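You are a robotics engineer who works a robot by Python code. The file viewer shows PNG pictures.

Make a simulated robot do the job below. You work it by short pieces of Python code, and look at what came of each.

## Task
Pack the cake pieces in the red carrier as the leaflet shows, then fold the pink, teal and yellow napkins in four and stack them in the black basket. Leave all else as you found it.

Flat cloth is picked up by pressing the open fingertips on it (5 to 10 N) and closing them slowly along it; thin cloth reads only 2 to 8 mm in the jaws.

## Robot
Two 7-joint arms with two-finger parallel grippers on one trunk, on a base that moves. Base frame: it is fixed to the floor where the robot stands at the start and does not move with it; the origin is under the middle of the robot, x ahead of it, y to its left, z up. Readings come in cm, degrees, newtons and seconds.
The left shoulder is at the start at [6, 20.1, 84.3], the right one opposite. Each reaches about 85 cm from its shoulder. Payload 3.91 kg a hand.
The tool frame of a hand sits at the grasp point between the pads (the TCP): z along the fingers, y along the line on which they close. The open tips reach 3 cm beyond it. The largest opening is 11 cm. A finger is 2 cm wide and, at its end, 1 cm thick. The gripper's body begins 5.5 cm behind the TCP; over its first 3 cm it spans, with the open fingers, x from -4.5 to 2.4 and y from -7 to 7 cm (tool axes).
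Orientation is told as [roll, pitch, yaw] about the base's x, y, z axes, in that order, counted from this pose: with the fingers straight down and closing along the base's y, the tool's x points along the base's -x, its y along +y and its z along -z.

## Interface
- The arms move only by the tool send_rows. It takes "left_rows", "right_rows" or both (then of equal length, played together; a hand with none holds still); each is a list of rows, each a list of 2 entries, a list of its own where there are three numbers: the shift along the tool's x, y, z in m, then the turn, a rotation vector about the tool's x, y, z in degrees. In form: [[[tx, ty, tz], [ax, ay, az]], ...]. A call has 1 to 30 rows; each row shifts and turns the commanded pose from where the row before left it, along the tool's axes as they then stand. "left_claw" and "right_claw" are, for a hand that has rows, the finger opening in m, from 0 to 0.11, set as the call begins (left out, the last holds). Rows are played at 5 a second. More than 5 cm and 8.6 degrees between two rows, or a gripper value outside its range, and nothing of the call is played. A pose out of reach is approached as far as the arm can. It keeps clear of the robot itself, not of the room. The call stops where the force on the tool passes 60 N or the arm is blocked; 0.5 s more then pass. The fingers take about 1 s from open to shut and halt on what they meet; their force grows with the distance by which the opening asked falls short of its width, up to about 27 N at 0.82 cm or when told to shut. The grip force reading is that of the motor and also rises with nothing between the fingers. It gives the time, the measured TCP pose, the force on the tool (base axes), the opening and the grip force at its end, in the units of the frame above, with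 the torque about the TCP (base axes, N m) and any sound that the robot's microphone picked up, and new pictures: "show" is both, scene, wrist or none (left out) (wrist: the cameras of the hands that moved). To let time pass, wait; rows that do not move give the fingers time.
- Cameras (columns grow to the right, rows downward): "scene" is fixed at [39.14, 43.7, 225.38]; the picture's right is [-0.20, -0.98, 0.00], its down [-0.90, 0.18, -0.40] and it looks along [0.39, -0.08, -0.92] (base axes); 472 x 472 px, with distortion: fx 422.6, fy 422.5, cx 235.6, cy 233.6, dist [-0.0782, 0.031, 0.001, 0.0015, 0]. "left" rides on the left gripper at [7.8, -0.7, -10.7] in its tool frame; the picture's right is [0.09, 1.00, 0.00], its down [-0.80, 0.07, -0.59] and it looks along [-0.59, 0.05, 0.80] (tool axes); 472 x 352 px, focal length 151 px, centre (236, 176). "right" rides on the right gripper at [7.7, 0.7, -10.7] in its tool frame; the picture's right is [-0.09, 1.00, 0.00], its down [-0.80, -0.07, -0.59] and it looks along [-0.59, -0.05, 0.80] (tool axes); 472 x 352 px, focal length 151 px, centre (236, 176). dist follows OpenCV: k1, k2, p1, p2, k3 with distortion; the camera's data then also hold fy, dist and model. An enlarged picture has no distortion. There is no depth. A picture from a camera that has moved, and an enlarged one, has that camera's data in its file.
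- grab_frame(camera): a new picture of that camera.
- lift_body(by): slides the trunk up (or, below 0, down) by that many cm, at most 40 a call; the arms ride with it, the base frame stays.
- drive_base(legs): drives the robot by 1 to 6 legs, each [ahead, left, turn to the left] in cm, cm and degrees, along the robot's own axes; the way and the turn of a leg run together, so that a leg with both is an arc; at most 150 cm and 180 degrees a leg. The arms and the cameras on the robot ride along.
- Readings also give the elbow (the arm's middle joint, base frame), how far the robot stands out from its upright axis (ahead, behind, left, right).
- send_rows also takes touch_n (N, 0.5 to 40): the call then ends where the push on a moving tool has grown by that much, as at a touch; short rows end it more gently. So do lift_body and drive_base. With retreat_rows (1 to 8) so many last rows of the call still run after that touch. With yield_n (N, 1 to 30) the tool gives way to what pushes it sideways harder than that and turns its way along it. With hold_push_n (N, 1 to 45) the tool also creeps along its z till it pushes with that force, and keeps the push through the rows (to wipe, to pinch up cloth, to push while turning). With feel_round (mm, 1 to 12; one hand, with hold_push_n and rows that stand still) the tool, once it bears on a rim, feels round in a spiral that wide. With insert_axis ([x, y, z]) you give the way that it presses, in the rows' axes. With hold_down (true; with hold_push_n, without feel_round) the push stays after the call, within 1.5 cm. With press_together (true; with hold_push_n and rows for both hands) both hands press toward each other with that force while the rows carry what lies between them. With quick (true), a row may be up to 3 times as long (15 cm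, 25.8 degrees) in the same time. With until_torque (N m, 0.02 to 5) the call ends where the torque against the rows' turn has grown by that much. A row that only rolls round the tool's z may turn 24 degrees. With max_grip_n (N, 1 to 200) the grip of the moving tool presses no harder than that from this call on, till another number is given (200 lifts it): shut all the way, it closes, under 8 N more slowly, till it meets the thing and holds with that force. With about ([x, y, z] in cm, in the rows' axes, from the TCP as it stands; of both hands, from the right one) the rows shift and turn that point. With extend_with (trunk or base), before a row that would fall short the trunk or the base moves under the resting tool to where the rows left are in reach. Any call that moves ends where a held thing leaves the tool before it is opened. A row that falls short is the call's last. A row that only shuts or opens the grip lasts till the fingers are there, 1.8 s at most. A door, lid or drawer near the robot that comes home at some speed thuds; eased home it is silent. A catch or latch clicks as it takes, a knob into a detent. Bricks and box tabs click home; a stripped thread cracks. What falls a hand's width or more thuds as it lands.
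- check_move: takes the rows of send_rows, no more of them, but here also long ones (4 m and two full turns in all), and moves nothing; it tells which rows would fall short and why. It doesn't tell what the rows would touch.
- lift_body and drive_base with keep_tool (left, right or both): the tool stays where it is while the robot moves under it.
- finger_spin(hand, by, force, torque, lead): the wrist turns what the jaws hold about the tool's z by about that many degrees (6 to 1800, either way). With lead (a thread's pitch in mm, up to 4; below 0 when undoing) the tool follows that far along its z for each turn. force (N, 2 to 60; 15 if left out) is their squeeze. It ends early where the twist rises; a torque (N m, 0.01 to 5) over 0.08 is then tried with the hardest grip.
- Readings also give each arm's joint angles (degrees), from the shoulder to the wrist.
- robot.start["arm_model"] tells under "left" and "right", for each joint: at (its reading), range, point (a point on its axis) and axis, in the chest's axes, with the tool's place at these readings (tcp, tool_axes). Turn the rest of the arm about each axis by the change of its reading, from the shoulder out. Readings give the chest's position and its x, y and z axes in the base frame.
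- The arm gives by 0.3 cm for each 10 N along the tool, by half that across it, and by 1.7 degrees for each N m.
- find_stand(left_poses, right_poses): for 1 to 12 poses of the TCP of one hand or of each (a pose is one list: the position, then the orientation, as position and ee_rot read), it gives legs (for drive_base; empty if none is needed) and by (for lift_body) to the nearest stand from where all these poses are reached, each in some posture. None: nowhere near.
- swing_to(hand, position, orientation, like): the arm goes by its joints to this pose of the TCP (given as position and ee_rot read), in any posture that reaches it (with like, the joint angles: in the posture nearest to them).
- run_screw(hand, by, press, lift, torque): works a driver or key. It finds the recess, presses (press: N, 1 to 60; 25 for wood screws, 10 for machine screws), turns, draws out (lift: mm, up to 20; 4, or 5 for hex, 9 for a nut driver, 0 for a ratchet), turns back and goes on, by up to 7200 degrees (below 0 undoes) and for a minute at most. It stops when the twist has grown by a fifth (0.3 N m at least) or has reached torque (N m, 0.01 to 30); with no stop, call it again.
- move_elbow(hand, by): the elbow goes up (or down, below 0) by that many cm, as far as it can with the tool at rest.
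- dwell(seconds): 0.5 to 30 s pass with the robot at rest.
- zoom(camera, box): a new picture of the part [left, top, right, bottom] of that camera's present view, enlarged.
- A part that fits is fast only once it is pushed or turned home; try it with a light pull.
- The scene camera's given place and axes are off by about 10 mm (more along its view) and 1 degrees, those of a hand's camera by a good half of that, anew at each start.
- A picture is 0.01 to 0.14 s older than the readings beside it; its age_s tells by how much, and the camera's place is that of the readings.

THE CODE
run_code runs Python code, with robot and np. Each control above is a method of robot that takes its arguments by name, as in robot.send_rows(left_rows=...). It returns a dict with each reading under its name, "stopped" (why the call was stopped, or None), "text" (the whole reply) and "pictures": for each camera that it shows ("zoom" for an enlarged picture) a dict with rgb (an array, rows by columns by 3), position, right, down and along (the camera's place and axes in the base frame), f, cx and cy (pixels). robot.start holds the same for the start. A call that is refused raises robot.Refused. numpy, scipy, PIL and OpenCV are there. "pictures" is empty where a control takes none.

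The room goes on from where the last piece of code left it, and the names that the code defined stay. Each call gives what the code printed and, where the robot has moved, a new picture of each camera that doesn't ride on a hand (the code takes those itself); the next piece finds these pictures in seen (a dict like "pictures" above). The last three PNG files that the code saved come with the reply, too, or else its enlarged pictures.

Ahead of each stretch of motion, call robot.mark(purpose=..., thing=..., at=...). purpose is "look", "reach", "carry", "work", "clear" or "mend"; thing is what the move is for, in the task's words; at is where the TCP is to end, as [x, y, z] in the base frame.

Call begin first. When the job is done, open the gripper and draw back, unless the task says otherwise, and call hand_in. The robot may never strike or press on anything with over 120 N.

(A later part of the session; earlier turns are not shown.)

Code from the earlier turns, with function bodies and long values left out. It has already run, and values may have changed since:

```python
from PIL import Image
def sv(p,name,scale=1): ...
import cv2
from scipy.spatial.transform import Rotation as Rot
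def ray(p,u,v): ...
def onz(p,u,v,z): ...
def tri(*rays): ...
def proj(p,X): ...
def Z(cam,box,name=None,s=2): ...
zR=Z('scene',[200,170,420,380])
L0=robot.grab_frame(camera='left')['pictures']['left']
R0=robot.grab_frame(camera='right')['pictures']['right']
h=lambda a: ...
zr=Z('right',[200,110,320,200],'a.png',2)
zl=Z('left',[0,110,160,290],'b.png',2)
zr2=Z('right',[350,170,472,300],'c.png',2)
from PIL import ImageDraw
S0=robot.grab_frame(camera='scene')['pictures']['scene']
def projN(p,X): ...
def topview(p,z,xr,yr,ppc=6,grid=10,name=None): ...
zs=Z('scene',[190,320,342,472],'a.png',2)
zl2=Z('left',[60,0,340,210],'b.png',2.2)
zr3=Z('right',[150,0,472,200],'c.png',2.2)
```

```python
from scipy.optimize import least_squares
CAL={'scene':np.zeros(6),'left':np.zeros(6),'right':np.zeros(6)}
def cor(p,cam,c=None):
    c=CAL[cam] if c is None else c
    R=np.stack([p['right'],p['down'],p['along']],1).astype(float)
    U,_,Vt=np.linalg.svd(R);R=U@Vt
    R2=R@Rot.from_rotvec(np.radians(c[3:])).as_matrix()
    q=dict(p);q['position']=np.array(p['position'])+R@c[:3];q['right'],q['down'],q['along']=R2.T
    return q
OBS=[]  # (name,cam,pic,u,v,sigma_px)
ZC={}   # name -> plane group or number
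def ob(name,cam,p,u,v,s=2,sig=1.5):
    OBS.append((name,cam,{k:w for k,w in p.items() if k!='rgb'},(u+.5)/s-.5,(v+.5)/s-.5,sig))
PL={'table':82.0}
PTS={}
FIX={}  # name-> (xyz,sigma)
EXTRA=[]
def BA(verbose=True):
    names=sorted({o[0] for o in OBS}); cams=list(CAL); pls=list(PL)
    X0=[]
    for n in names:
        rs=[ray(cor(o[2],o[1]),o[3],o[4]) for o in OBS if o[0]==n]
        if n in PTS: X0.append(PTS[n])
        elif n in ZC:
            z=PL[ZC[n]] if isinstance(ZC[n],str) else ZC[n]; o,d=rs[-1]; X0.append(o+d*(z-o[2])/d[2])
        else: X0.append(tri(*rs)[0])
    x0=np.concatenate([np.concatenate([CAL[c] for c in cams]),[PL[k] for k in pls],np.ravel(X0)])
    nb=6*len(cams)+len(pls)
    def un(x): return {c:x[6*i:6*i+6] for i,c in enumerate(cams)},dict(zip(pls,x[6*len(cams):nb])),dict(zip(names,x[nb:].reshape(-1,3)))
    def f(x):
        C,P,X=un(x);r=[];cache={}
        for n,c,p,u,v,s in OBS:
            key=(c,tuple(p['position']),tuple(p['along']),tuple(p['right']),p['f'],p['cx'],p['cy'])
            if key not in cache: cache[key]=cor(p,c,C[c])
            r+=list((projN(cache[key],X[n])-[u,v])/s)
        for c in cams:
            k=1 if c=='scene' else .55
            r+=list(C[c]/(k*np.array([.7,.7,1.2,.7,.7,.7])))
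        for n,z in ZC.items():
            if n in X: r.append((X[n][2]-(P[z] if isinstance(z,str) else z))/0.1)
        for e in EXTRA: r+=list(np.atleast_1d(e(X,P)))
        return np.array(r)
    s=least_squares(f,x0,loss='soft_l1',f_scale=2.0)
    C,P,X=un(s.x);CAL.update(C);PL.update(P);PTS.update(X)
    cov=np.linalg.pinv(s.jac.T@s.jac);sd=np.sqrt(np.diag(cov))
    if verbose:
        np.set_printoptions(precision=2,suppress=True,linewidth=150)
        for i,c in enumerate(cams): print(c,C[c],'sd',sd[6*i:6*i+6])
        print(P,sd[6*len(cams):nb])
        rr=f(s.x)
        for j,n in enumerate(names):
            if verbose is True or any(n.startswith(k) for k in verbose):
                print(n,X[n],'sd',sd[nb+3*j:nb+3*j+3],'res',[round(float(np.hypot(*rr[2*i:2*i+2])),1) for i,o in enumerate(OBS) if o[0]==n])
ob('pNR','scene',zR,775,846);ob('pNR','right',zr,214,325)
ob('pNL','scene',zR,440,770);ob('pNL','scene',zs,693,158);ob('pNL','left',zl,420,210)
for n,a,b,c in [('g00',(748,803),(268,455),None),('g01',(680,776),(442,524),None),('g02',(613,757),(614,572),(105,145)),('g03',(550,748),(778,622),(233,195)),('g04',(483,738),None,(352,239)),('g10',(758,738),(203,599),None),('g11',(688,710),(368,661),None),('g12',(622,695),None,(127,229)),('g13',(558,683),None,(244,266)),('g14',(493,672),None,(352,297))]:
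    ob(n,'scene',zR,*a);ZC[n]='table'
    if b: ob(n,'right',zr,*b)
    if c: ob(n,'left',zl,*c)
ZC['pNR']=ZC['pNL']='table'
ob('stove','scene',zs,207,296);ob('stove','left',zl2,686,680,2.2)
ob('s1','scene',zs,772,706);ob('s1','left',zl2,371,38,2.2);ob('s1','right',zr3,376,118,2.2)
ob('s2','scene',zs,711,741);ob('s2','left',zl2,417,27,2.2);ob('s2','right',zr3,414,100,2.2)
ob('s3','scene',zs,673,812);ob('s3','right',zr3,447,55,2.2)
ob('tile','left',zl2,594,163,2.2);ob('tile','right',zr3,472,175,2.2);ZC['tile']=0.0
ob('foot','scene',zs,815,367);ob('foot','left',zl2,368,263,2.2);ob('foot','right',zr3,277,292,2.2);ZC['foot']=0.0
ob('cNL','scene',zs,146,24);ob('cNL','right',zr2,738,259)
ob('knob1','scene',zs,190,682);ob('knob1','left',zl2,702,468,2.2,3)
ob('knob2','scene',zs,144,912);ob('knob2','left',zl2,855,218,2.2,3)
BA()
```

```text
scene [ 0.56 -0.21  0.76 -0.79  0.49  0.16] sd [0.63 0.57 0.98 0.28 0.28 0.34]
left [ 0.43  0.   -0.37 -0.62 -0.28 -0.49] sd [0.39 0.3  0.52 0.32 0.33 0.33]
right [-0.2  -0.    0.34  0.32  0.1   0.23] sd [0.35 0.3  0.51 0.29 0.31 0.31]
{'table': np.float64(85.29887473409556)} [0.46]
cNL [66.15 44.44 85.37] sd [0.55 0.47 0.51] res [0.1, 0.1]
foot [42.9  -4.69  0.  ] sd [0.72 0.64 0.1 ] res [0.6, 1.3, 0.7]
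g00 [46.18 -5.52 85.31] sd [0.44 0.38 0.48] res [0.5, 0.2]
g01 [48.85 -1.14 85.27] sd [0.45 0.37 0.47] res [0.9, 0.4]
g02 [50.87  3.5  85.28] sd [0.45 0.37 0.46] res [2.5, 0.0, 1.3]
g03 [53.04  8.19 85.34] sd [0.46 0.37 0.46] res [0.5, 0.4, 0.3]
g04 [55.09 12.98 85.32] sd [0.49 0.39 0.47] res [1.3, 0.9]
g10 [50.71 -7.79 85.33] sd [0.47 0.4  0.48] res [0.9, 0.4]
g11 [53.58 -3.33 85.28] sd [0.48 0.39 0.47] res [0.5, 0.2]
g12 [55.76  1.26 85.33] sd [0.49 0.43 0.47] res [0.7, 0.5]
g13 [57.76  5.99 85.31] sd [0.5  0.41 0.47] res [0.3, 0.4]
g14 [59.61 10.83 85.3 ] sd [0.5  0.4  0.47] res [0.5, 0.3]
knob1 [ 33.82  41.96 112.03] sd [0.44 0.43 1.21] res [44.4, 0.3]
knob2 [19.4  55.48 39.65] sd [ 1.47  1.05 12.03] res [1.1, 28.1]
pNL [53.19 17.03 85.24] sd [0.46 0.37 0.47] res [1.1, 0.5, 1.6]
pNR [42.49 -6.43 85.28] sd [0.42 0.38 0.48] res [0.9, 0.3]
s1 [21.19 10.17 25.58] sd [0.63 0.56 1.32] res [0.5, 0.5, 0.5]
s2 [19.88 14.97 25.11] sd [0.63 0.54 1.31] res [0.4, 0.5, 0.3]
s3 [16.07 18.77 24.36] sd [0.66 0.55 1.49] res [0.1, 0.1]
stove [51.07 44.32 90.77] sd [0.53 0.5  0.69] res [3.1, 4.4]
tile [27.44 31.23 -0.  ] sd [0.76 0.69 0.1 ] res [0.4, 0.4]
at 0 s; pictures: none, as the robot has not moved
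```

```python
OBS[:]=[o for o in OBS if not o[0].startswith('knob') and o[0]!='stove']
for k in ('knob1','knob2'):PTS.pop(k,None)
ob('knob1','scene',zs,190,682);ob('knob1','left',zl2,855,218,2.2,3)
BA(['knob','pN'])
S=lambda p:cor(p,'scene')
def Pz(p,cam,u,v,z,s=2): return onz(cor(p,cam),(u+.5)/s-.5,(v+.5)/s-.5,z)
zt=PL['table']
zc=Z('scene',[70,220,220,330])
nl=Pz(zc,'scene',0,676,zt); nr=Pz(zR,'scene',808,890,zt); fr=Pz(zR,'scene',851,174,zt); fl=Pz(zR,'scene',152,50,zt)
print(nl,nr,fr,fl, np.degrees(np.arctan2(*(nl-nr)[[0,1]])),np.degrees(np.arctan2(*(fl-fr)[[0,1]])),np.degrees(np.arctan2(*(fr-nr)[[1,0]])))
TH=-23.0
def T(X):
    c,s=np.cos(np.radians(TH)),np.sin(np.radians(TH));X=np.asarray(X,float)
    return np.array([c*X[0]+s*X[1],-s*X[0]+c*X[1]]+list(X[2:]))
def W(X):
    c,s=np.cos(np.radians(TH)),np.sin(np.radians(TH));X=np.asarray(X,float)
    return np.array([c*X[0]-s*X[1],s*X[0]+c*X[1]]+list(X[2:]))
print('table',T(nl),T(nr),T(fr),T(fl))
print('knob',T(PTS['knob1']),'foot',T(PTS['foot']))
print('stove floor corner',T(Pz(zr3,'right',532,320,0,2.2)),T(Pz(zr3,'right',715,0,0,2.2)))
# stove top corner
print('stove',tri(ray(S(zs),h(207),h(296)),ray(cor(zl2,'left'),686/2.2,680/2.2)))
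for z in (78,80,82,84): print(z,'handle',T(Pz(zs,'scene',220,944,z)),T(Pz(zs,'scene',273,650,z)),T(Pz(zl2,'left',622,432,z,2.2)),T(Pz(zl2,'left',815,0,z,2.2)))
print('base',[Pz(zs,'scene',u,v,8) for u,v in [(944,598),(760,640),(690,662),(640,700),(610,760),(598,820)]])
```

```text
scene [-0.35  0.19  0.02 -0.67  0.68  0.08] sd [0.59 0.55 0.92 0.26 0.25 0.29]
left [-0.13  0.21 -0.16 -0.35  0.13 -0.16] sd [0.34 0.3  0.48 0.28 0.3  0.28]
right [-0.01 -0.17  0.09  0.27  0.15  0.15] sd [0.33 0.3  0.49 0.28 0.3  0.28]
{'table': np.float64(85.32823934674643)} [0.45]
knob1 [33.41 48.73 85.29] sd [0.42 0.46 1.8 ] res [0.2, 0.3]
pNL [52.97 17.31 85.31] sd [0.43 0.34 0.46] res [0.7, 0.1, 0.5]
pNR [42.28 -6.21 85.32] sd [0.41 0.36 0.46] res [0.6, 0.2]
[80.78 91.2  85.33] [38.9  -7.61 85.33] [ 95.1  -31.91  85.33] [119.54  25.88  85.33] 22.9677997381721 22.92579697679297 -23.37717261745094
table [ 38.72 115.51  85.33] [38.78  8.19 85.33] [100.     7.79  85.33] [99.92 70.53 85.33]
knob [11.71 57.91 85.29] foot [41.14 12.47  0.  ]
stove floor corner [29.51 63.68  0.  ] [-16.62  63.81  -0.  ]
stove (array([50.76, 44.46, 91.3 ]), [0.10493153150406426, 0.10493153150407505])
78 handle [-0.15 53.98 78.  ] [13.67 54.02 78.  ] [24.45 54.45 78.  ] [ 6.16 53.83 78.  ]
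80 handle [ 0.11 54.01 80.  ] [13.74 54.05 80.  ] [23.91 54.29 80.  ] [ 6.74 53.7  80.  ]
82 handle [ 0.36 54.03 82.  ] [13.81 54.07 82.  ] [23.37 54.12 82.  ] [ 7.31 53.57 82.  ]
84 handle [ 0.62 54.06 84.  ] [13.88 54.1  84.  ] [22.83 53.96 84.  ] [ 7.88 53.45 84.  ]
base [array([24.03, -7.94,  8.  ]), array([24.08,  7.09,  8.  ]), array([23.69, 12.87,  8.  ]), array([21.9 , 17.38,  8.  ]), array([18.34, 20.71,  8.  ]), array([14.56, 22.64,  8.  ])]
at 0 s; pictures: 021_zoom.png
```

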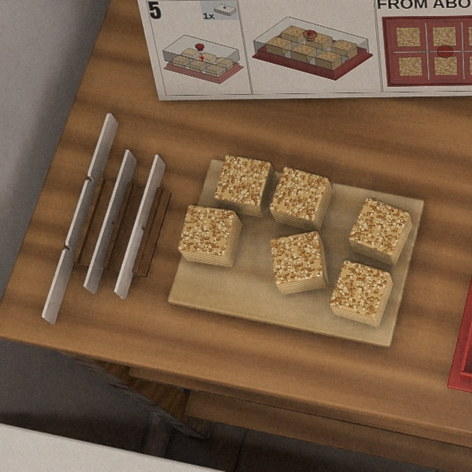

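```python
zd=Z('scene',[70,230,145,305]); zk=Z('scene',[208,255,304,351])
def vert(p,cam,top,bot,zb,s=2):
    B=Pz(p,cam,*bot,zb,s);o,d=ray(cor(p,cam),(top[0]+.5)/s-.5,(top[1]+.5)/s-.5)
    t=(B[:2]-o[:2])@d[:2]/(d[:2]@d[:2]);X=o+t*d
    return T(B),T(X)
for n,t,b in [('Lfar',(434,80),(466,120)),('Lnear',(175,888),(212,917)),('Mfar',(507,226),(538,268)),('Mnear',(338,768),(368,796)),('Rfar',(624,245),(653,288)),('Rnear',(459,789),(490,817))]:
    print(n,*vert(zd,'scene',t,b,zt+.6))
print('rack',[T(Pz(zd,'scene',*q,zt+.6)) for q in [(676,394),(577,728)]])
for n,q,z in [('flange',[(162,146),(917,295),(838,840),(42,677)],.4),('wall',[(186,167),(888,308),(817,782),(82,631)],2.8),('slot',[(157,401),(831,539)],2.8)]:
    print(n,[T(Pz(zk,'scene',*a,zt+z)) for a in q])
print('board',[T(Pz(zc,'scene',*a,zt+1)) for a in [(424,319),(848,401),(778,690),(337,601)]])
print(*vert(zc,'scene',(446,513),(464,533),zt+1))
print(*vert(zc,'scene',(748,623),(754,653),zt+1))
```

```text
Lfar [ 64.92 110.56  85.93] [ 64.88 110.6   89.06]
Lnear [ 41.2  110.03  85.93] [ 41.24 110.01  89.11]
Mfar [ 60.97 107.13  85.93] [ 60.97 107.12  89.29]
Mnear [ 45.25 106.96  85.93] [ 45.29 106.94  88.79]
Rfar [ 61.03 103.73  85.93] [ 61.05 103.72  89.38]
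Rnear [ 45.35 103.5   85.93] [ 45.34 103.51  88.98]
rack [array([ 58.1 , 102.15,  85.93]), array([ 48.23, 101.94,  85.93])]
flange [array([62.17, 66.98, 85.73]), array([62.07, 40.  , 85.73]), array([43.03, 40.04, 85.73]), array([43.08, 67.1 , 85.73])]
wall [array([60.84, 65.82, 88.13]), array([60.67, 41.19, 88.13]), array([44.32, 41.25, 88.13]), array([44.4 , 65.93, 88.13])]
slot [array([52.52, 65.09, 88.13]), array([52.37, 41.96, 88.13])]
board [array([62.68, 98.71, 86.33]), array([62.69, 74.12, 86.33]), array([46.06, 74.15, 86.33]), array([46.07, 98.68, 86.33])]
[51.09 93.01 86.33] [50.97 93.12 90.58]
[47.76 75.88 86.33] [47.92 75.66 92.59]
at 0 s; pictures: 022_zoom.png, 023_zoom.png
```

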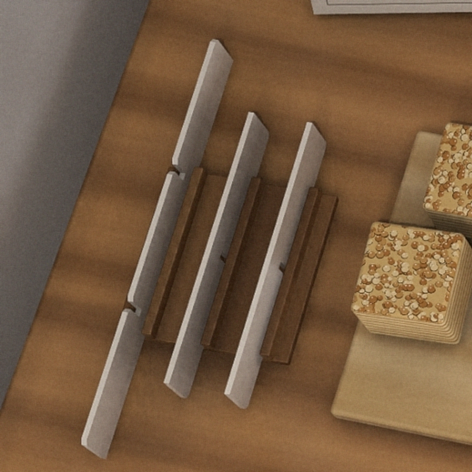

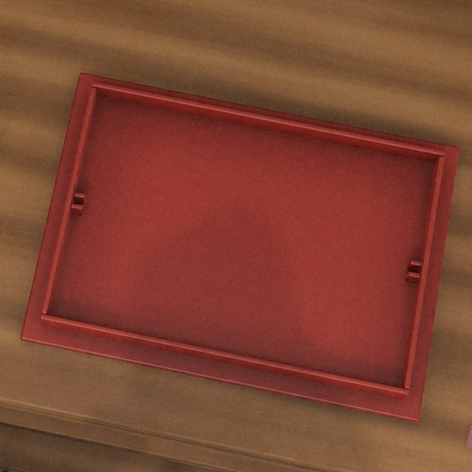

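```python
zz=Z('scene',[280,330,472,472],'a.png',2)
zz2=Z('right',[290,0,472,140],'b.png',2.2)
zz3=Z('right',[150,0,320,100],'c.png',2.2)
for lean in (0,10,20):
    from scipy.spatial.transform import Rotation as Rot
    R=Rot.from_euler('z',TH,degrees=True)*Rot.from_euler('y',-lean,degrees=True)
    e=R.as_euler('xyz',degrees=True)
    print(lean,robot.find_stand(left_poses=[list(W([53,110.3,89.5]))+list(e)])['text'])
```

```text
0 legs: None
by: None
10 legs: None
by: None
20 legs: None
by: None
at 0 s; pictures: scene, a.png, b.png, c.png
```

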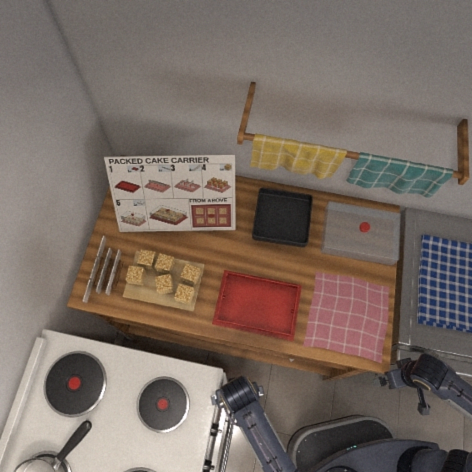

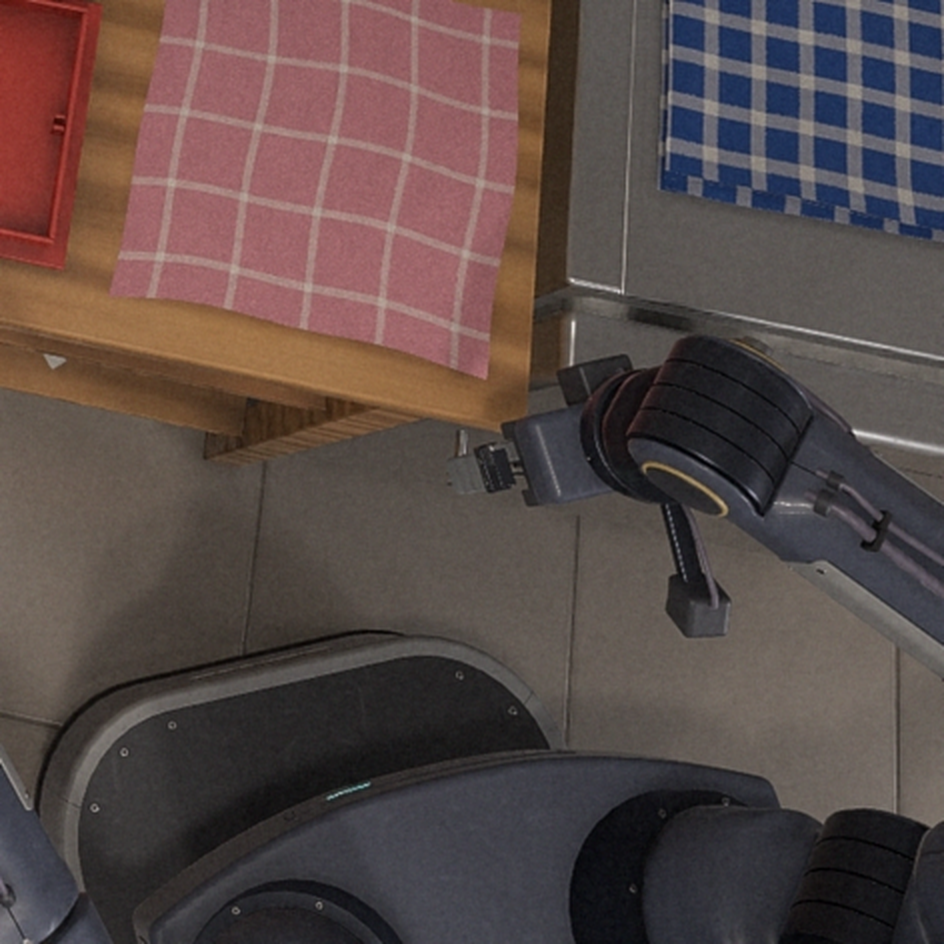

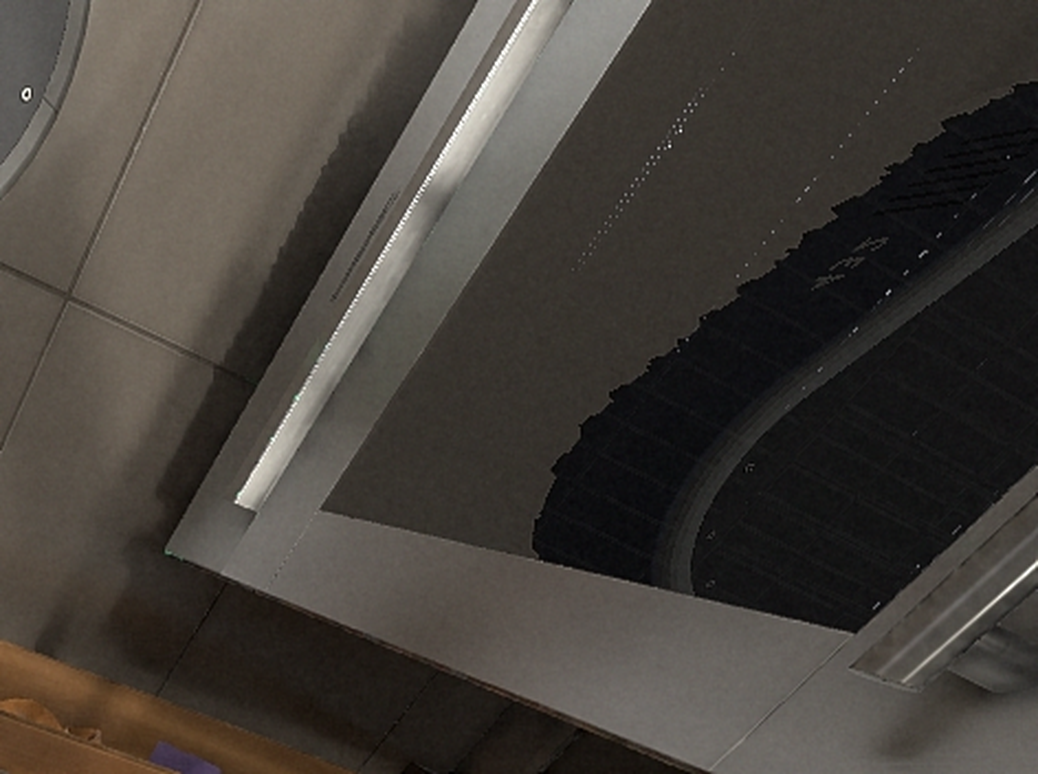

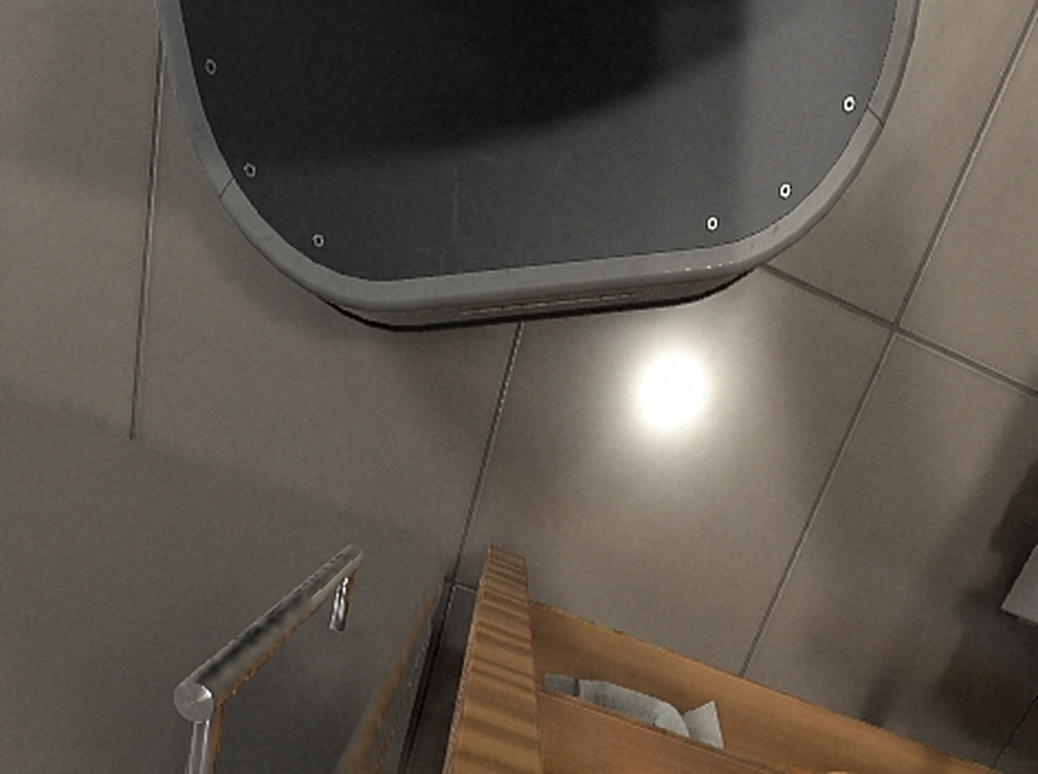

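```python
for z in (69,72):
    print(z,[Pz(zz,'scene',*a,z) for a in [(135,915),(180,862),(350,783),(555,750),(770,778),(782,810)]])
print('base top',[Pz(zz,'scene',*a,24) for a in [(300,650),(50,810),(565,745)]])
print('base sides',[Pz(zz3,'right',*a,24,2.2) for a in [(156,0),(918,0),(550,295)]],[Pz(zl2,'left',*a,8,2.2) for a in [(520,0),(515,40)]])
for z in (0,3,6): print('stove foot',z,T(Pz(zz2,'right',166,552,z,2.2)))
for z in (12,15,18): print('drawer handle',z,T(Pz(zz2,'right',236,500,z,2.2)))
def eul(yawT,lean=0,roll=0):
    return (Rot.from_euler('z',TH+yawT,degrees=True)*Rot.from_euler('y',-lean,degrees=True)*Rot.from_euler('x',roll,degrees=True)).as_euler('xyz',degrees=True)
for v in (60,80,90,97,103,107,110):
  for lean in (0,25,45):
    r=robot.find_stand(left_poses=[[float(a) for a in list(W([51,v,89.5]))+list(eul(0,lean))]])
    print(v,lean,r['legs'],r['by'])
```

```text
69 [array([14.13, 23.47, 69.  ]), array([16.58, 19.56, 69.  ]), array([18.84,  6.5 , 69.  ]), array([17.86, -8.36, 69.  ]), array([ 13.09, -22.62,  69.  ]), array([ 11.03, -22.66,  69.  ])]
72 [array([14.61, 23.87, 72.  ]), array([17.01, 20.03, 72.  ]), array([19.23,  7.22, 72.  ]), array([18.27, -7.36, 72.  ]), array([ 13.59, -21.34,  72.  ]), array([ 11.57, -21.38,  72.  ])]
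base top [array([24.47, -3.18, 24.  ]), array([16.46, 22.81, 24.  ]), array([ 11.97, -24.5 ,  24.  ])]
base sides [array([  7.35, -24.57,  24.  ]), array([11.59, 23.04, 24.  ]), array([23.66, -1.01, 24.  ])] [array([13.25, 22.9 ,  8.  ]), array([16.72, 22.1 ,  8.  ])]
stove foot 0 [29.97 63.55  0.  ]
stove foot 3 [29.94 62.05  3.  ]
stove foot 6 [29.9  60.56  6.  ]
drawer handle 12 [23.43 61.55 12.  ]
drawer handle 15 [23.59 59.93 15.  ]
drawer handle 18 [23.75 58.31 18.  ]
60 0 [[15.0, 15.0, 0.0]] 10.0
60 25 [[7.5, 7.5, 0.0]] 10.0
60 45 [[7.5, 0.0, 0.0]] 0.0
80 0 [[15.0, 22.5, 0.0], [0.0, 0.0, -30.0]] 20.0
80 25 [[15.0, 15.0, 0.0], [0.0, 0.0, -15.0]] 10.0
80 45 [[15.0, 15.0, 0.0]] 10.0
90 0 [[15.0, 22.5, 0.0], [0.0, 0.0, -30.0]] 20.0
90 25 [[15.0, 22.5, 0.0], [0.0, 0.0, -30.0]] 20.0
90 45 [[15.0, 22.5, 0.0], [0.0, 0.0, -15.0]] 10.0
97 0 None None
97 25 [[15.0, 22.5, 0.0], [0.0, 0.0, -30.0]] 20.0
97 45 [[15.0, 22.5, 0.0], [0.0, 0.0, -15.0]] 20.0
103 0 None None
103 25 None None
103 45 [[15.0, 22.5, 0.0], [0.0, 0.0, -30.0]] 20.0
107 0 None None
107 25 None None
107 45 None None
110 0 None None
110 25 None None
110 45 None None
at 0 s; pictures: scene
```

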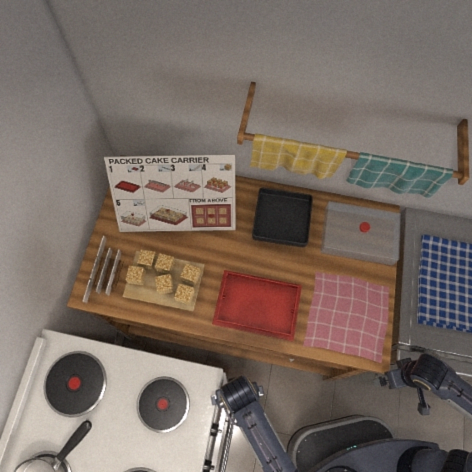

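```python
def fs(P,e,hand='left'):
    r=robot.find_stand(**{hand+'_poses':[[float(a) for a in list(P)+list(e)]]})
    l=r['legs']
    return l,r['by'],(T(l[0][:2]) if l else None)
print('back',fs([-120,0,90],[0,0,0]),fs([-90,-60,90],[0,0,0]))
for u,v,z in [(30,100,100),(30,105,100),(30,110,100),(30,115,100),(30,120,100),(80,50,100),(85,50,100),(75,80,100),(70,90,100),(60,100,100),(10,110,100),(10,115,100),(10,120,100)]:
    print((u,v,z),fs(W([u,v,z]),eul(0,0)))
```

```text
back ([[-82.5, -15.0, 0.0]], 0.0, array([-70.08, -46.04])) ([[-60.0, -52.5, 0.0]], 0.0, array([-34.72, -71.77]))
(30, 100, 100) ([[15.0, 22.5, 0.0], [0.0, 0.0, -15.0]], 30.0, array([ 5.02, 26.57]))
(30, 105, 100) (None, None, None)
(30, 110, 100) (None, None, None)
(30, 115, 100) (None, None, None)
(30, 120, 100) (None, None, None)
(80, 50, 100) ([[15.0, 15.0, 0.0], [0.0, 0.0, -60.0]], 30.0, array([ 7.95, 19.67]))
(85, 50, 100) (None, None, None)
(75, 80, 100) (None, None, None)
(70, 90, 100) (None, None, None)
(60, 100, 100) (None, None, None)
(10, 110, 100) (None, None, None)
(10, 115, 100) (None, None, None)
(10, 120, 100) (None, None, None)
at 0 s; pictures: scene
```

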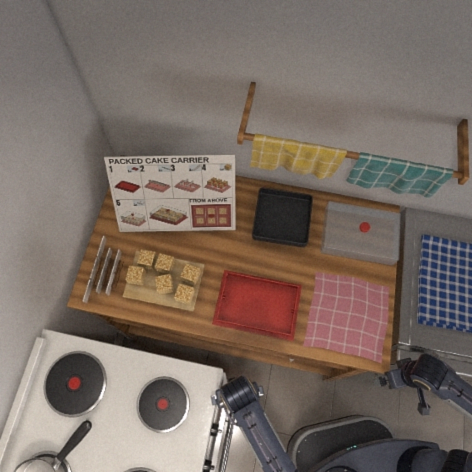

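```python
ST=dict(robot.start)
R0m=Rot.from_matrix(np.diag([-1.,1,-1]))
RW=Rot.from_euler('z',TH,degrees=True)
def upd(r,show=True):
    for k,v in r.items():
        if k not in('pictures','text'): ST[k]=v
    if show:
        s='t=%.1f stopped=%s'%(r.get('t',0),r.get('stopped'))
        for hd in('left','right'):
            if hd+'_position' in r:
                P,R=pose(hd); e=(R*R0m.inv()).as_euler('xyz',degrees=True)
                s+='\n %s T%s e%s F%s open %.2f grip %.1f'%(hd,np.round(P,2),np.round(e,1),np.round(T(r[hd+'_contact_force']),1),r[hd+'_opening'],r[hd+'_grip_force'])
        extra=[k for k in r if k not in robot.start and k not in('pictures','text')]
        for k in extra: s+='\n %s: %s'%(k,r[k])
        print(s)
    return r
def pose(hd):  # table frame
    return T(ST[hd+'_position']), RW.inv()*Rot.from_euler('xyz',ST[hd+'_ee_rot'],degrees=True)*R0m
def ori(yaw=0,lean=0,roll=0):
    return Rot.from_euler('z',yaw,degrees=True)*Rot.from_euler('y',-lean,degrees=True)*Rot.from_euler('x',roll,degrees=True)*R0m
def mark(purpose,thing,P): robot.mark(purpose=purpose,thing=thing,at=[round(float(a),1) for a in W(P)])
def base():
    x,y,hh=ST['robot x, y, heading'];return np.append(T([x,y]),hh-TH)
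mark('reach','long divider',[46,110.3,89.5])
r=upd(robot.lift_body(by=24))
tg=W([12.5,24.0]);th=np.radians(TH)
c,s=np.cos(-th/2),np.sin(-th/2)
d=np.array([[c,-s],[s,c]])@tg/(np.sin(th/2)/(th/2))
print(d)
r=upd(robot.drive_base(legs=[[float(d[0]),float(d[1]),TH]]))
print(r['text']);print(base())
```

```text
t=3.5 stopped=None
 left T[ 22.31  55.54 123.8 ] e[-0.2  0.  23.1] F[0.1 0.4 0. ] open 11.00 grip 0.0
 right T[ 36.13  10.96 123.93] e[-0.1  0.1 23. ] F[-0.2 -0.3 -0.2] open 11.00 grip 0.0
[17.15 21.17]
t=5.8 stopped=None
 left T[ 55.15  66.17 123.84] e[-0.2  0.1 -0.2] F[0.2 0.5 0.2] open 11.00 grip 0.1
 right T[ 50.25  19.82 123.93] e[-0.1  0.1 -0.3] F[-0.2 -0.3  0.1] open 11.00 grip 0.1
t: 5.8
left_position: [76.62, 39.36, 123.84]
left_ee_rot: [-0.2, 0.1, -23.2]
left_contact_force: [0.4, 0.4, 0.2]
left_wrist_torque: [-0.05, 0.06, 0.0]
left_opening: 11.0
left_grip_force: 0.1
left_joint angles: [9.7, 12.0, -4.6, 62.0, -18.7, 100.3, -18.4]
left_elbow: [45.8, 42.0, 138.9]
right_position: [54.0, -1.39, 123.93]
right_ee_rot: [-0.1, 0.1, -23.3]
right_contact_force: [-0.3, -0.2, 0.1]
right_wrist_torque: [0.03, -0.06, 0.0]
right_opening: 11.0
right_grip_force: 0.1
right_joint angles: [-36.7, 18.6, 6.3, 77.9, -16.7, 97.4, 42.7]
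right_elbow: [24.6, -11.7, 140.5]
trunk travel left (down, up): [-52.6, 6.4]
robot x, y, heading: [20.74, 17.17, -23.1]
stands out: [47.0, 29.0, 49.0, 33.0]
chest position: [21.26, 17.15, 108.21]
chest axes: [[0.9188, -0.3948, -0.0018], [0.3948, 0.9188, -0.001], [0.0021, 0.0002, 1.0]]
[12.38 23.91 -0.1 ]
at 6 s; pictures: scene
```

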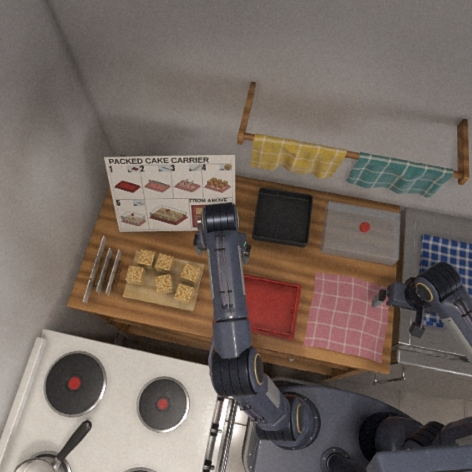

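```python
za=Z('scene',[200,350,322,472],'a.png',2)
L1=robot.grab_frame(camera='left')['pictures']['left'];R1=robot.grab_frame(camera='right')['pictures']['right']
sv(L1,'b.png',2);sv(R1,'c.png',2)
```

```text
at 6 s; pictures: a.png, b.png, c.png
```

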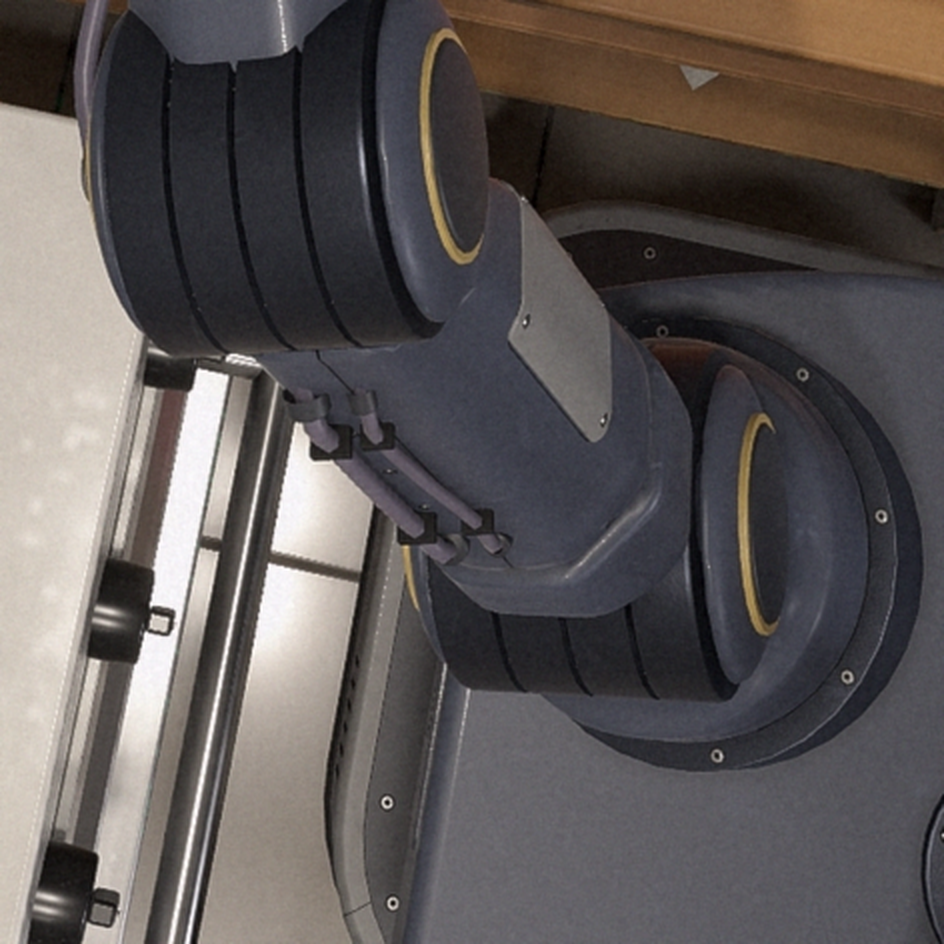

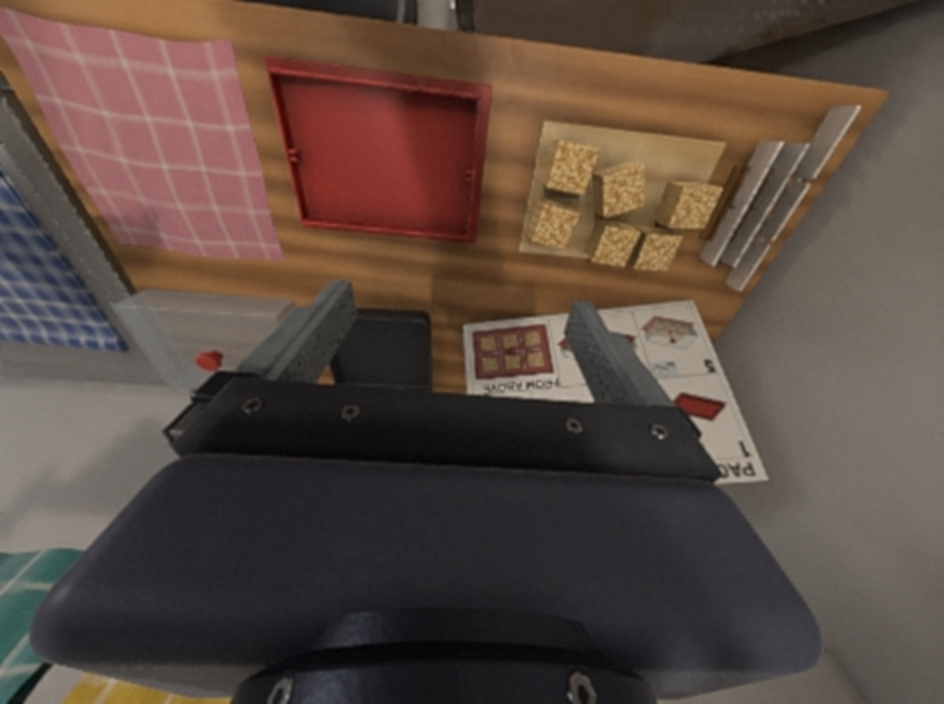

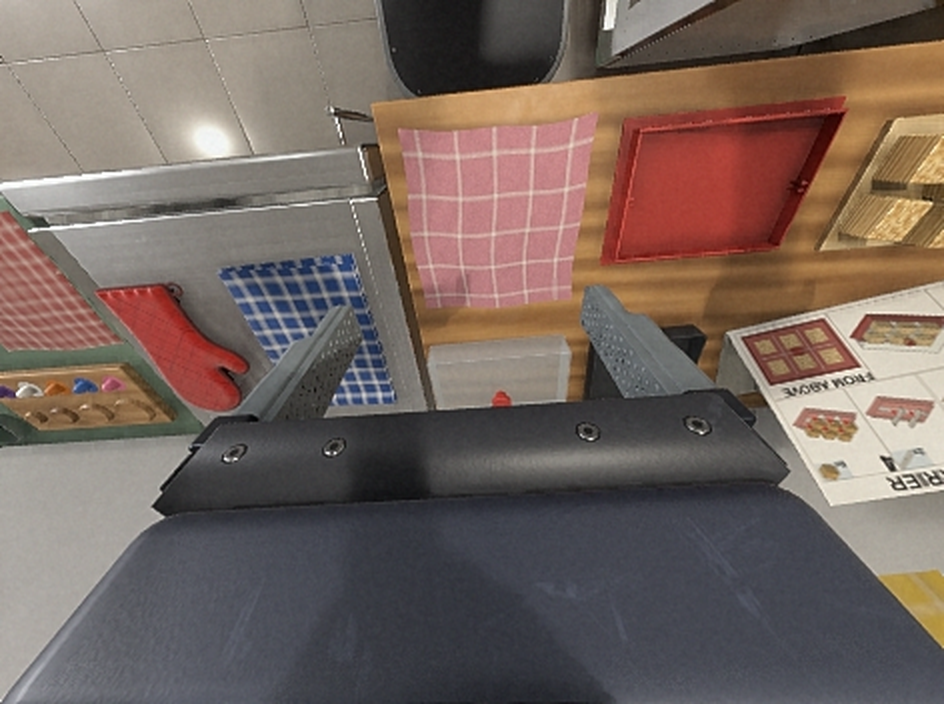

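```python
l1a=Z('left',[125,20,255,130],'a.png',2.5)
l1b=Z('left',[335,40,455,150],'b.png',2.5)
r1a=Z('right',[295,40,430,140],'c.png',2.5)
o,d=ray(S(S0),74,92);o=T(o);d=T(d);print('wall corner',o+d*(101-o[0])/d[0])
print('chest edge',T(Pz(za,'scene',400,900,92)),T(Pz(za,'scene',440,680,92)),'handle',T(Pz(za,'scene',197,900,81)),T(Pz(za,'scene',275,420,81)))
print('base edge',T(Pz(za,'scene',325,790,10)),'front',T(Pz(za,'scene',720,213,15)))
for z in (8,12,16): print('shelf',T(Pz(za,'scene',720,138,z)))
```

```text
wall corner [101.   124.52 118.83]
chest edge [ 4.57 47.06 92.  ] [12.1 46.9 92. ] handle [ 1.81 54.36 81.  ] [19.97 54.79 81.  ]
base edge [ 0.75 47.21 10.  ] front [37.98 28.98 15.  ]
shelf [43.29 28.75  8.  ]
shelf [42.84 29.25 12.  ]
shelf [42.38 29.75 16.  ]
at 6 s; pictures: a.png, b.png, c.png
```

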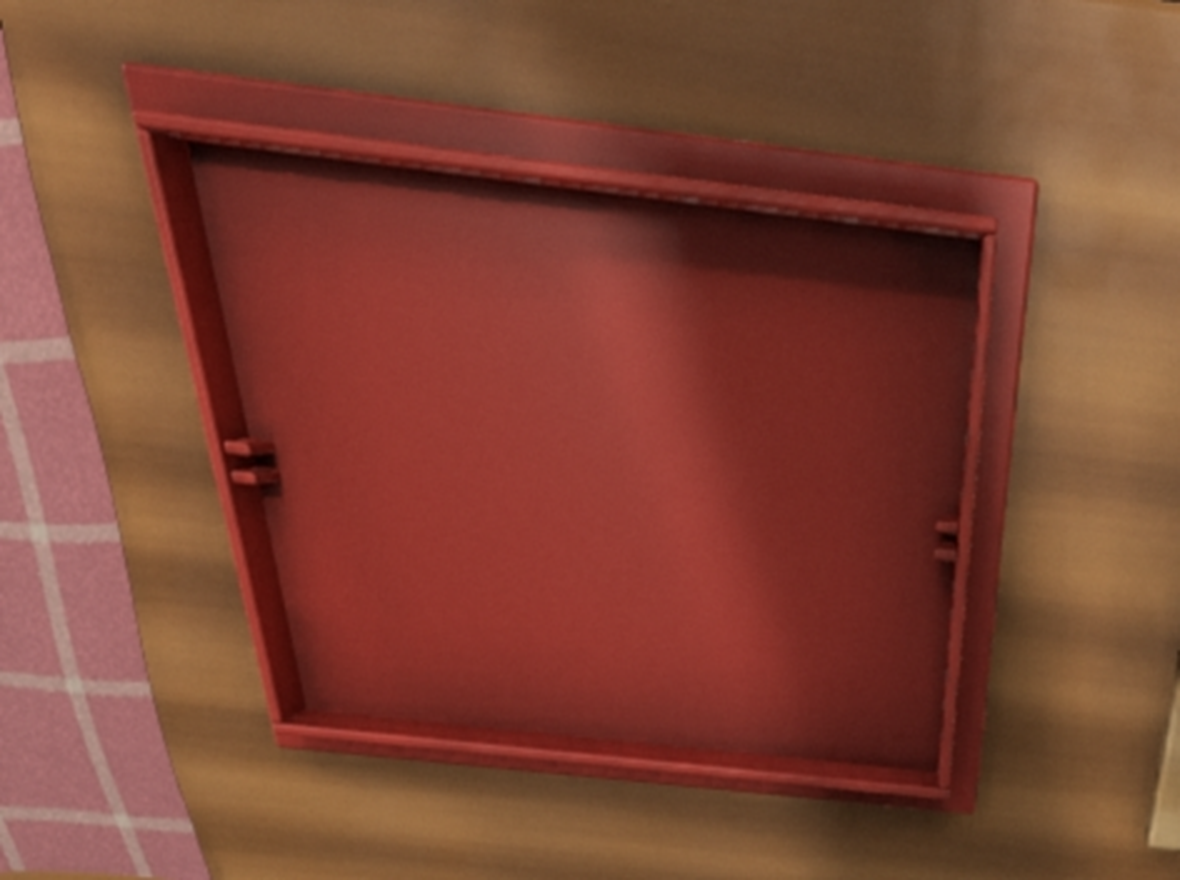

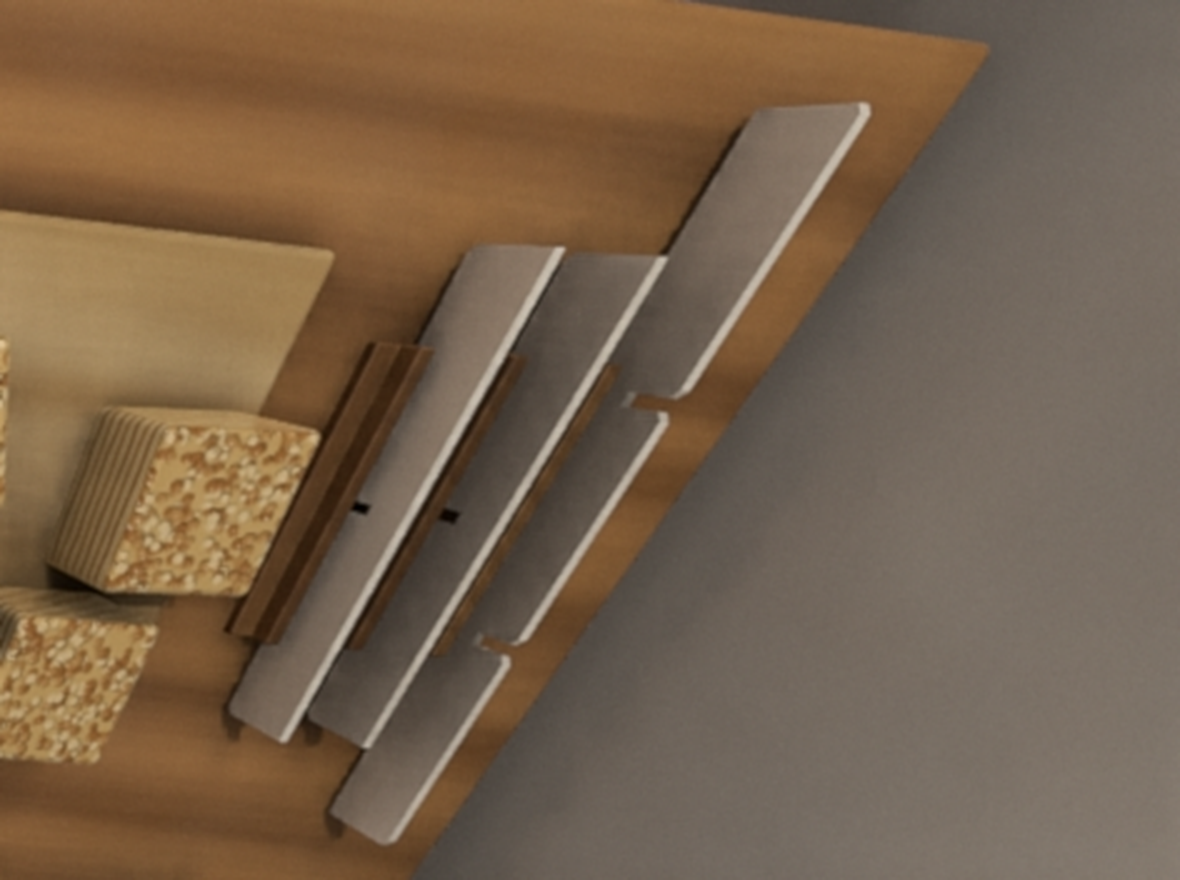

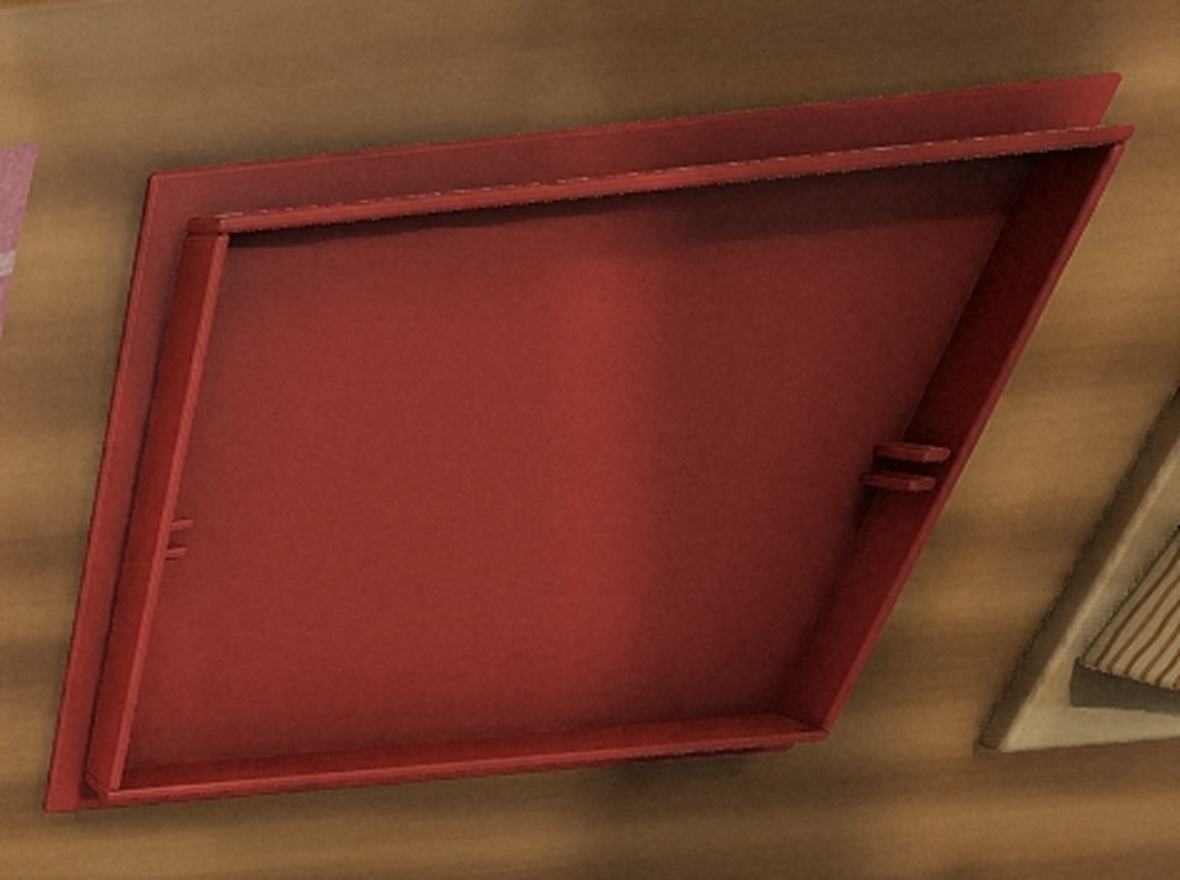

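```python
OBS[:]=[o for o in OBS if o[0]!='cNL']
def obs(name,*items,sig=1.5):
    for cam,p,s,(u,v) in items: ob(name,cam,p,u,v,s,sig)
k=lambda *q:('scene',zk,2,q); la=lambda *q:('left',l1a,2.5,q); ra=lambda *q:('right',r1a,2.5,q); lb=lambda *q:('left',l1b,2.5,q); dd=lambda *q:('scene',zd,2,q); cc=lambda *q:('scene',zc,2,q)
obs('cNR',k(838,840),la(124,65),ra(149,175),sig=1)
obs('cNL',k(42,677),la(1037,181),ra(1121,73),('right',zr2,2,(738,259)),sig=1)
obs('cFL',k(162,146),la(972,812),sig=1)
obs('cFR',k(917,295),ra(45,810),sig=1)
obs('wNR',k(817,783),la(133,115),ra(223,218),sig=1.2)
obs('wNL',k(82,631),la(997,218),ra(1134,127),('right',zr2,2,(748,314)),sig=1.2)
obs('wFL',k(186,167),la(949,798),ra(827,740),sig=1.2)
obs('wFR',k(889,308),la(273,735),ra(107,803),sig=1.2)
obs('rRn',k(821,526),la(250,446),ra(192,523));obs('rRf',k(818,549),la(260,477),ra(186,553))
obs('rLn',k(168,391),la(937,526),ra(928,453));obs('rLf',k(163,413),la(935,555),ra(914,483))
obs('dLn',dd(169,884),lb(865,105));obs('dLf',dd(429,80),lb(390,841))
obs('dMn',dd(333,767),lb(662,257));obs('dMf',dd(502,226),lb(366,746))
obs('dRn',dd(454,788),lb(560,248));obs('dRf',dd(619,245),lb(286,741))
obs('bNL',cc(337,601),lb(333,251));obs('bFR',cc(848,401),ra(1000,750),sig=2)
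obs('dLbn',dd(212,917),lb(757,109));obs('dLbf',dd(466,120),lb(332,815))
obs('dRbn',dd(490,817),lb(470,248));obs('dRbf',dd(653,288),lb(229,713))
obs('rackN',dd(577,728),lb(372,343));obs('rackF',dd(676,394),lb(229,630))
for n in('cNL',):PTS.pop(n,None)
def BAT(pref):
    BA(['@']); 
    for n in sorted(PTS):
        if any(n.startswith(k) for k in pref) and any(o[0]==n for o in OBS):
            print(n,T(PTS[n]),[round(float(np.linalg.norm(projN(cor(o[2],o[1]),PTS[n])-o[3:5])),1) for o in OBS if o[0]==n])
BAT(['c','w','r','d','b','p'])
```

```text
scene [-0.62  0.33 -0.52 -0.5   0.76  0.18] sd [0.54 0.46 0.58 0.18 0.23 0.2 ]
left [-0.13  0.22 -0.05 -0.37  0.05 -0.17] sd [0.3  0.28 0.39 0.2  0.26 0.2 ]
right [-0.08 -0.13  0.35  0.29  0.3   0.13] sd [0.21 0.25 0.42 0.14 0.27 0.2 ]
{'table': np.float64(85.30292668502332)} [0.41]
bFR [63.04 74.34 85.93] [0.1, 0.1]
bNL [46.38 99.18 85.46] [0.8, 0.6]
cFL [61.8  66.97 87.58] [0.1, 0.1]
cFR [62.28 40.01 85.51] [0.4, 0.5]
cNL [43.3  67.29 85.25] [0.3, 0.5, 0.2, 0.2]
cNR [43.13 40.09 85.42] [0.5, 0.4, 0.1]
dLbf [ 65.55 111.19  85.1 ] [0.4, 0.7]
dLbn [ 41.6  110.76  84.9 ] [0.1, 0.1]
dLf [ 65.4  111.34  88.32] [0.4, 0.6]
dLn [ 41.66 110.88  88.23] [0.3, 0.4]
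dMf [ 61.59 107.97  88.22] [0.1, 0.2]
dMn [ 45.64 107.62  88.23] [0.3, 0.4]
dRbf [ 61.62 104.32  85.07] [0.5, 0.9]
dRbn [ 45.83 104.25  84.64] [0.1, 0.2]
dRf [ 61.58 104.44  88.55] [0.1, 0.1]
dRn [ 45.7  104.21  88.3 ] [0.3, 0.4]
pNL [42.06 36.67 85.28] [1.0, 0.3, 0.6]
pNR [41.42 10.84 85.3 ] [0.6, 0.2]
rLf [53.15 65.04 87.31] [9.0, 3.1, 1.5]
rLn [52.54 64.88 87.7 ] [9.7, 1.3, 2.8]
rRf [52.98 42.41 87.32] [10.5, 1.2, 2.9]
rRn [52.35 42.36 87.73] [8.9, 2.6, 1.6]
rackF [ 58.64 102.77  84.89] [0.5, 0.9]
rackN [ 48.75 102.68  84.58] [0.0, 0.0]
wFL [61.25 66.01 87.74] [1.2, 0.7, 0.9]
wFR [61.05 41.16 88.  ] [2.5, 1.2, 1.3]
wNL [44.53 66.09 87.69] [1.5, 1.5, 0.5, 0.2]
wNR [44.35 41.34 87.98] [0.9, 0.6, 1.3]
at 6 s; pictures: none, as the robot has not moved
```

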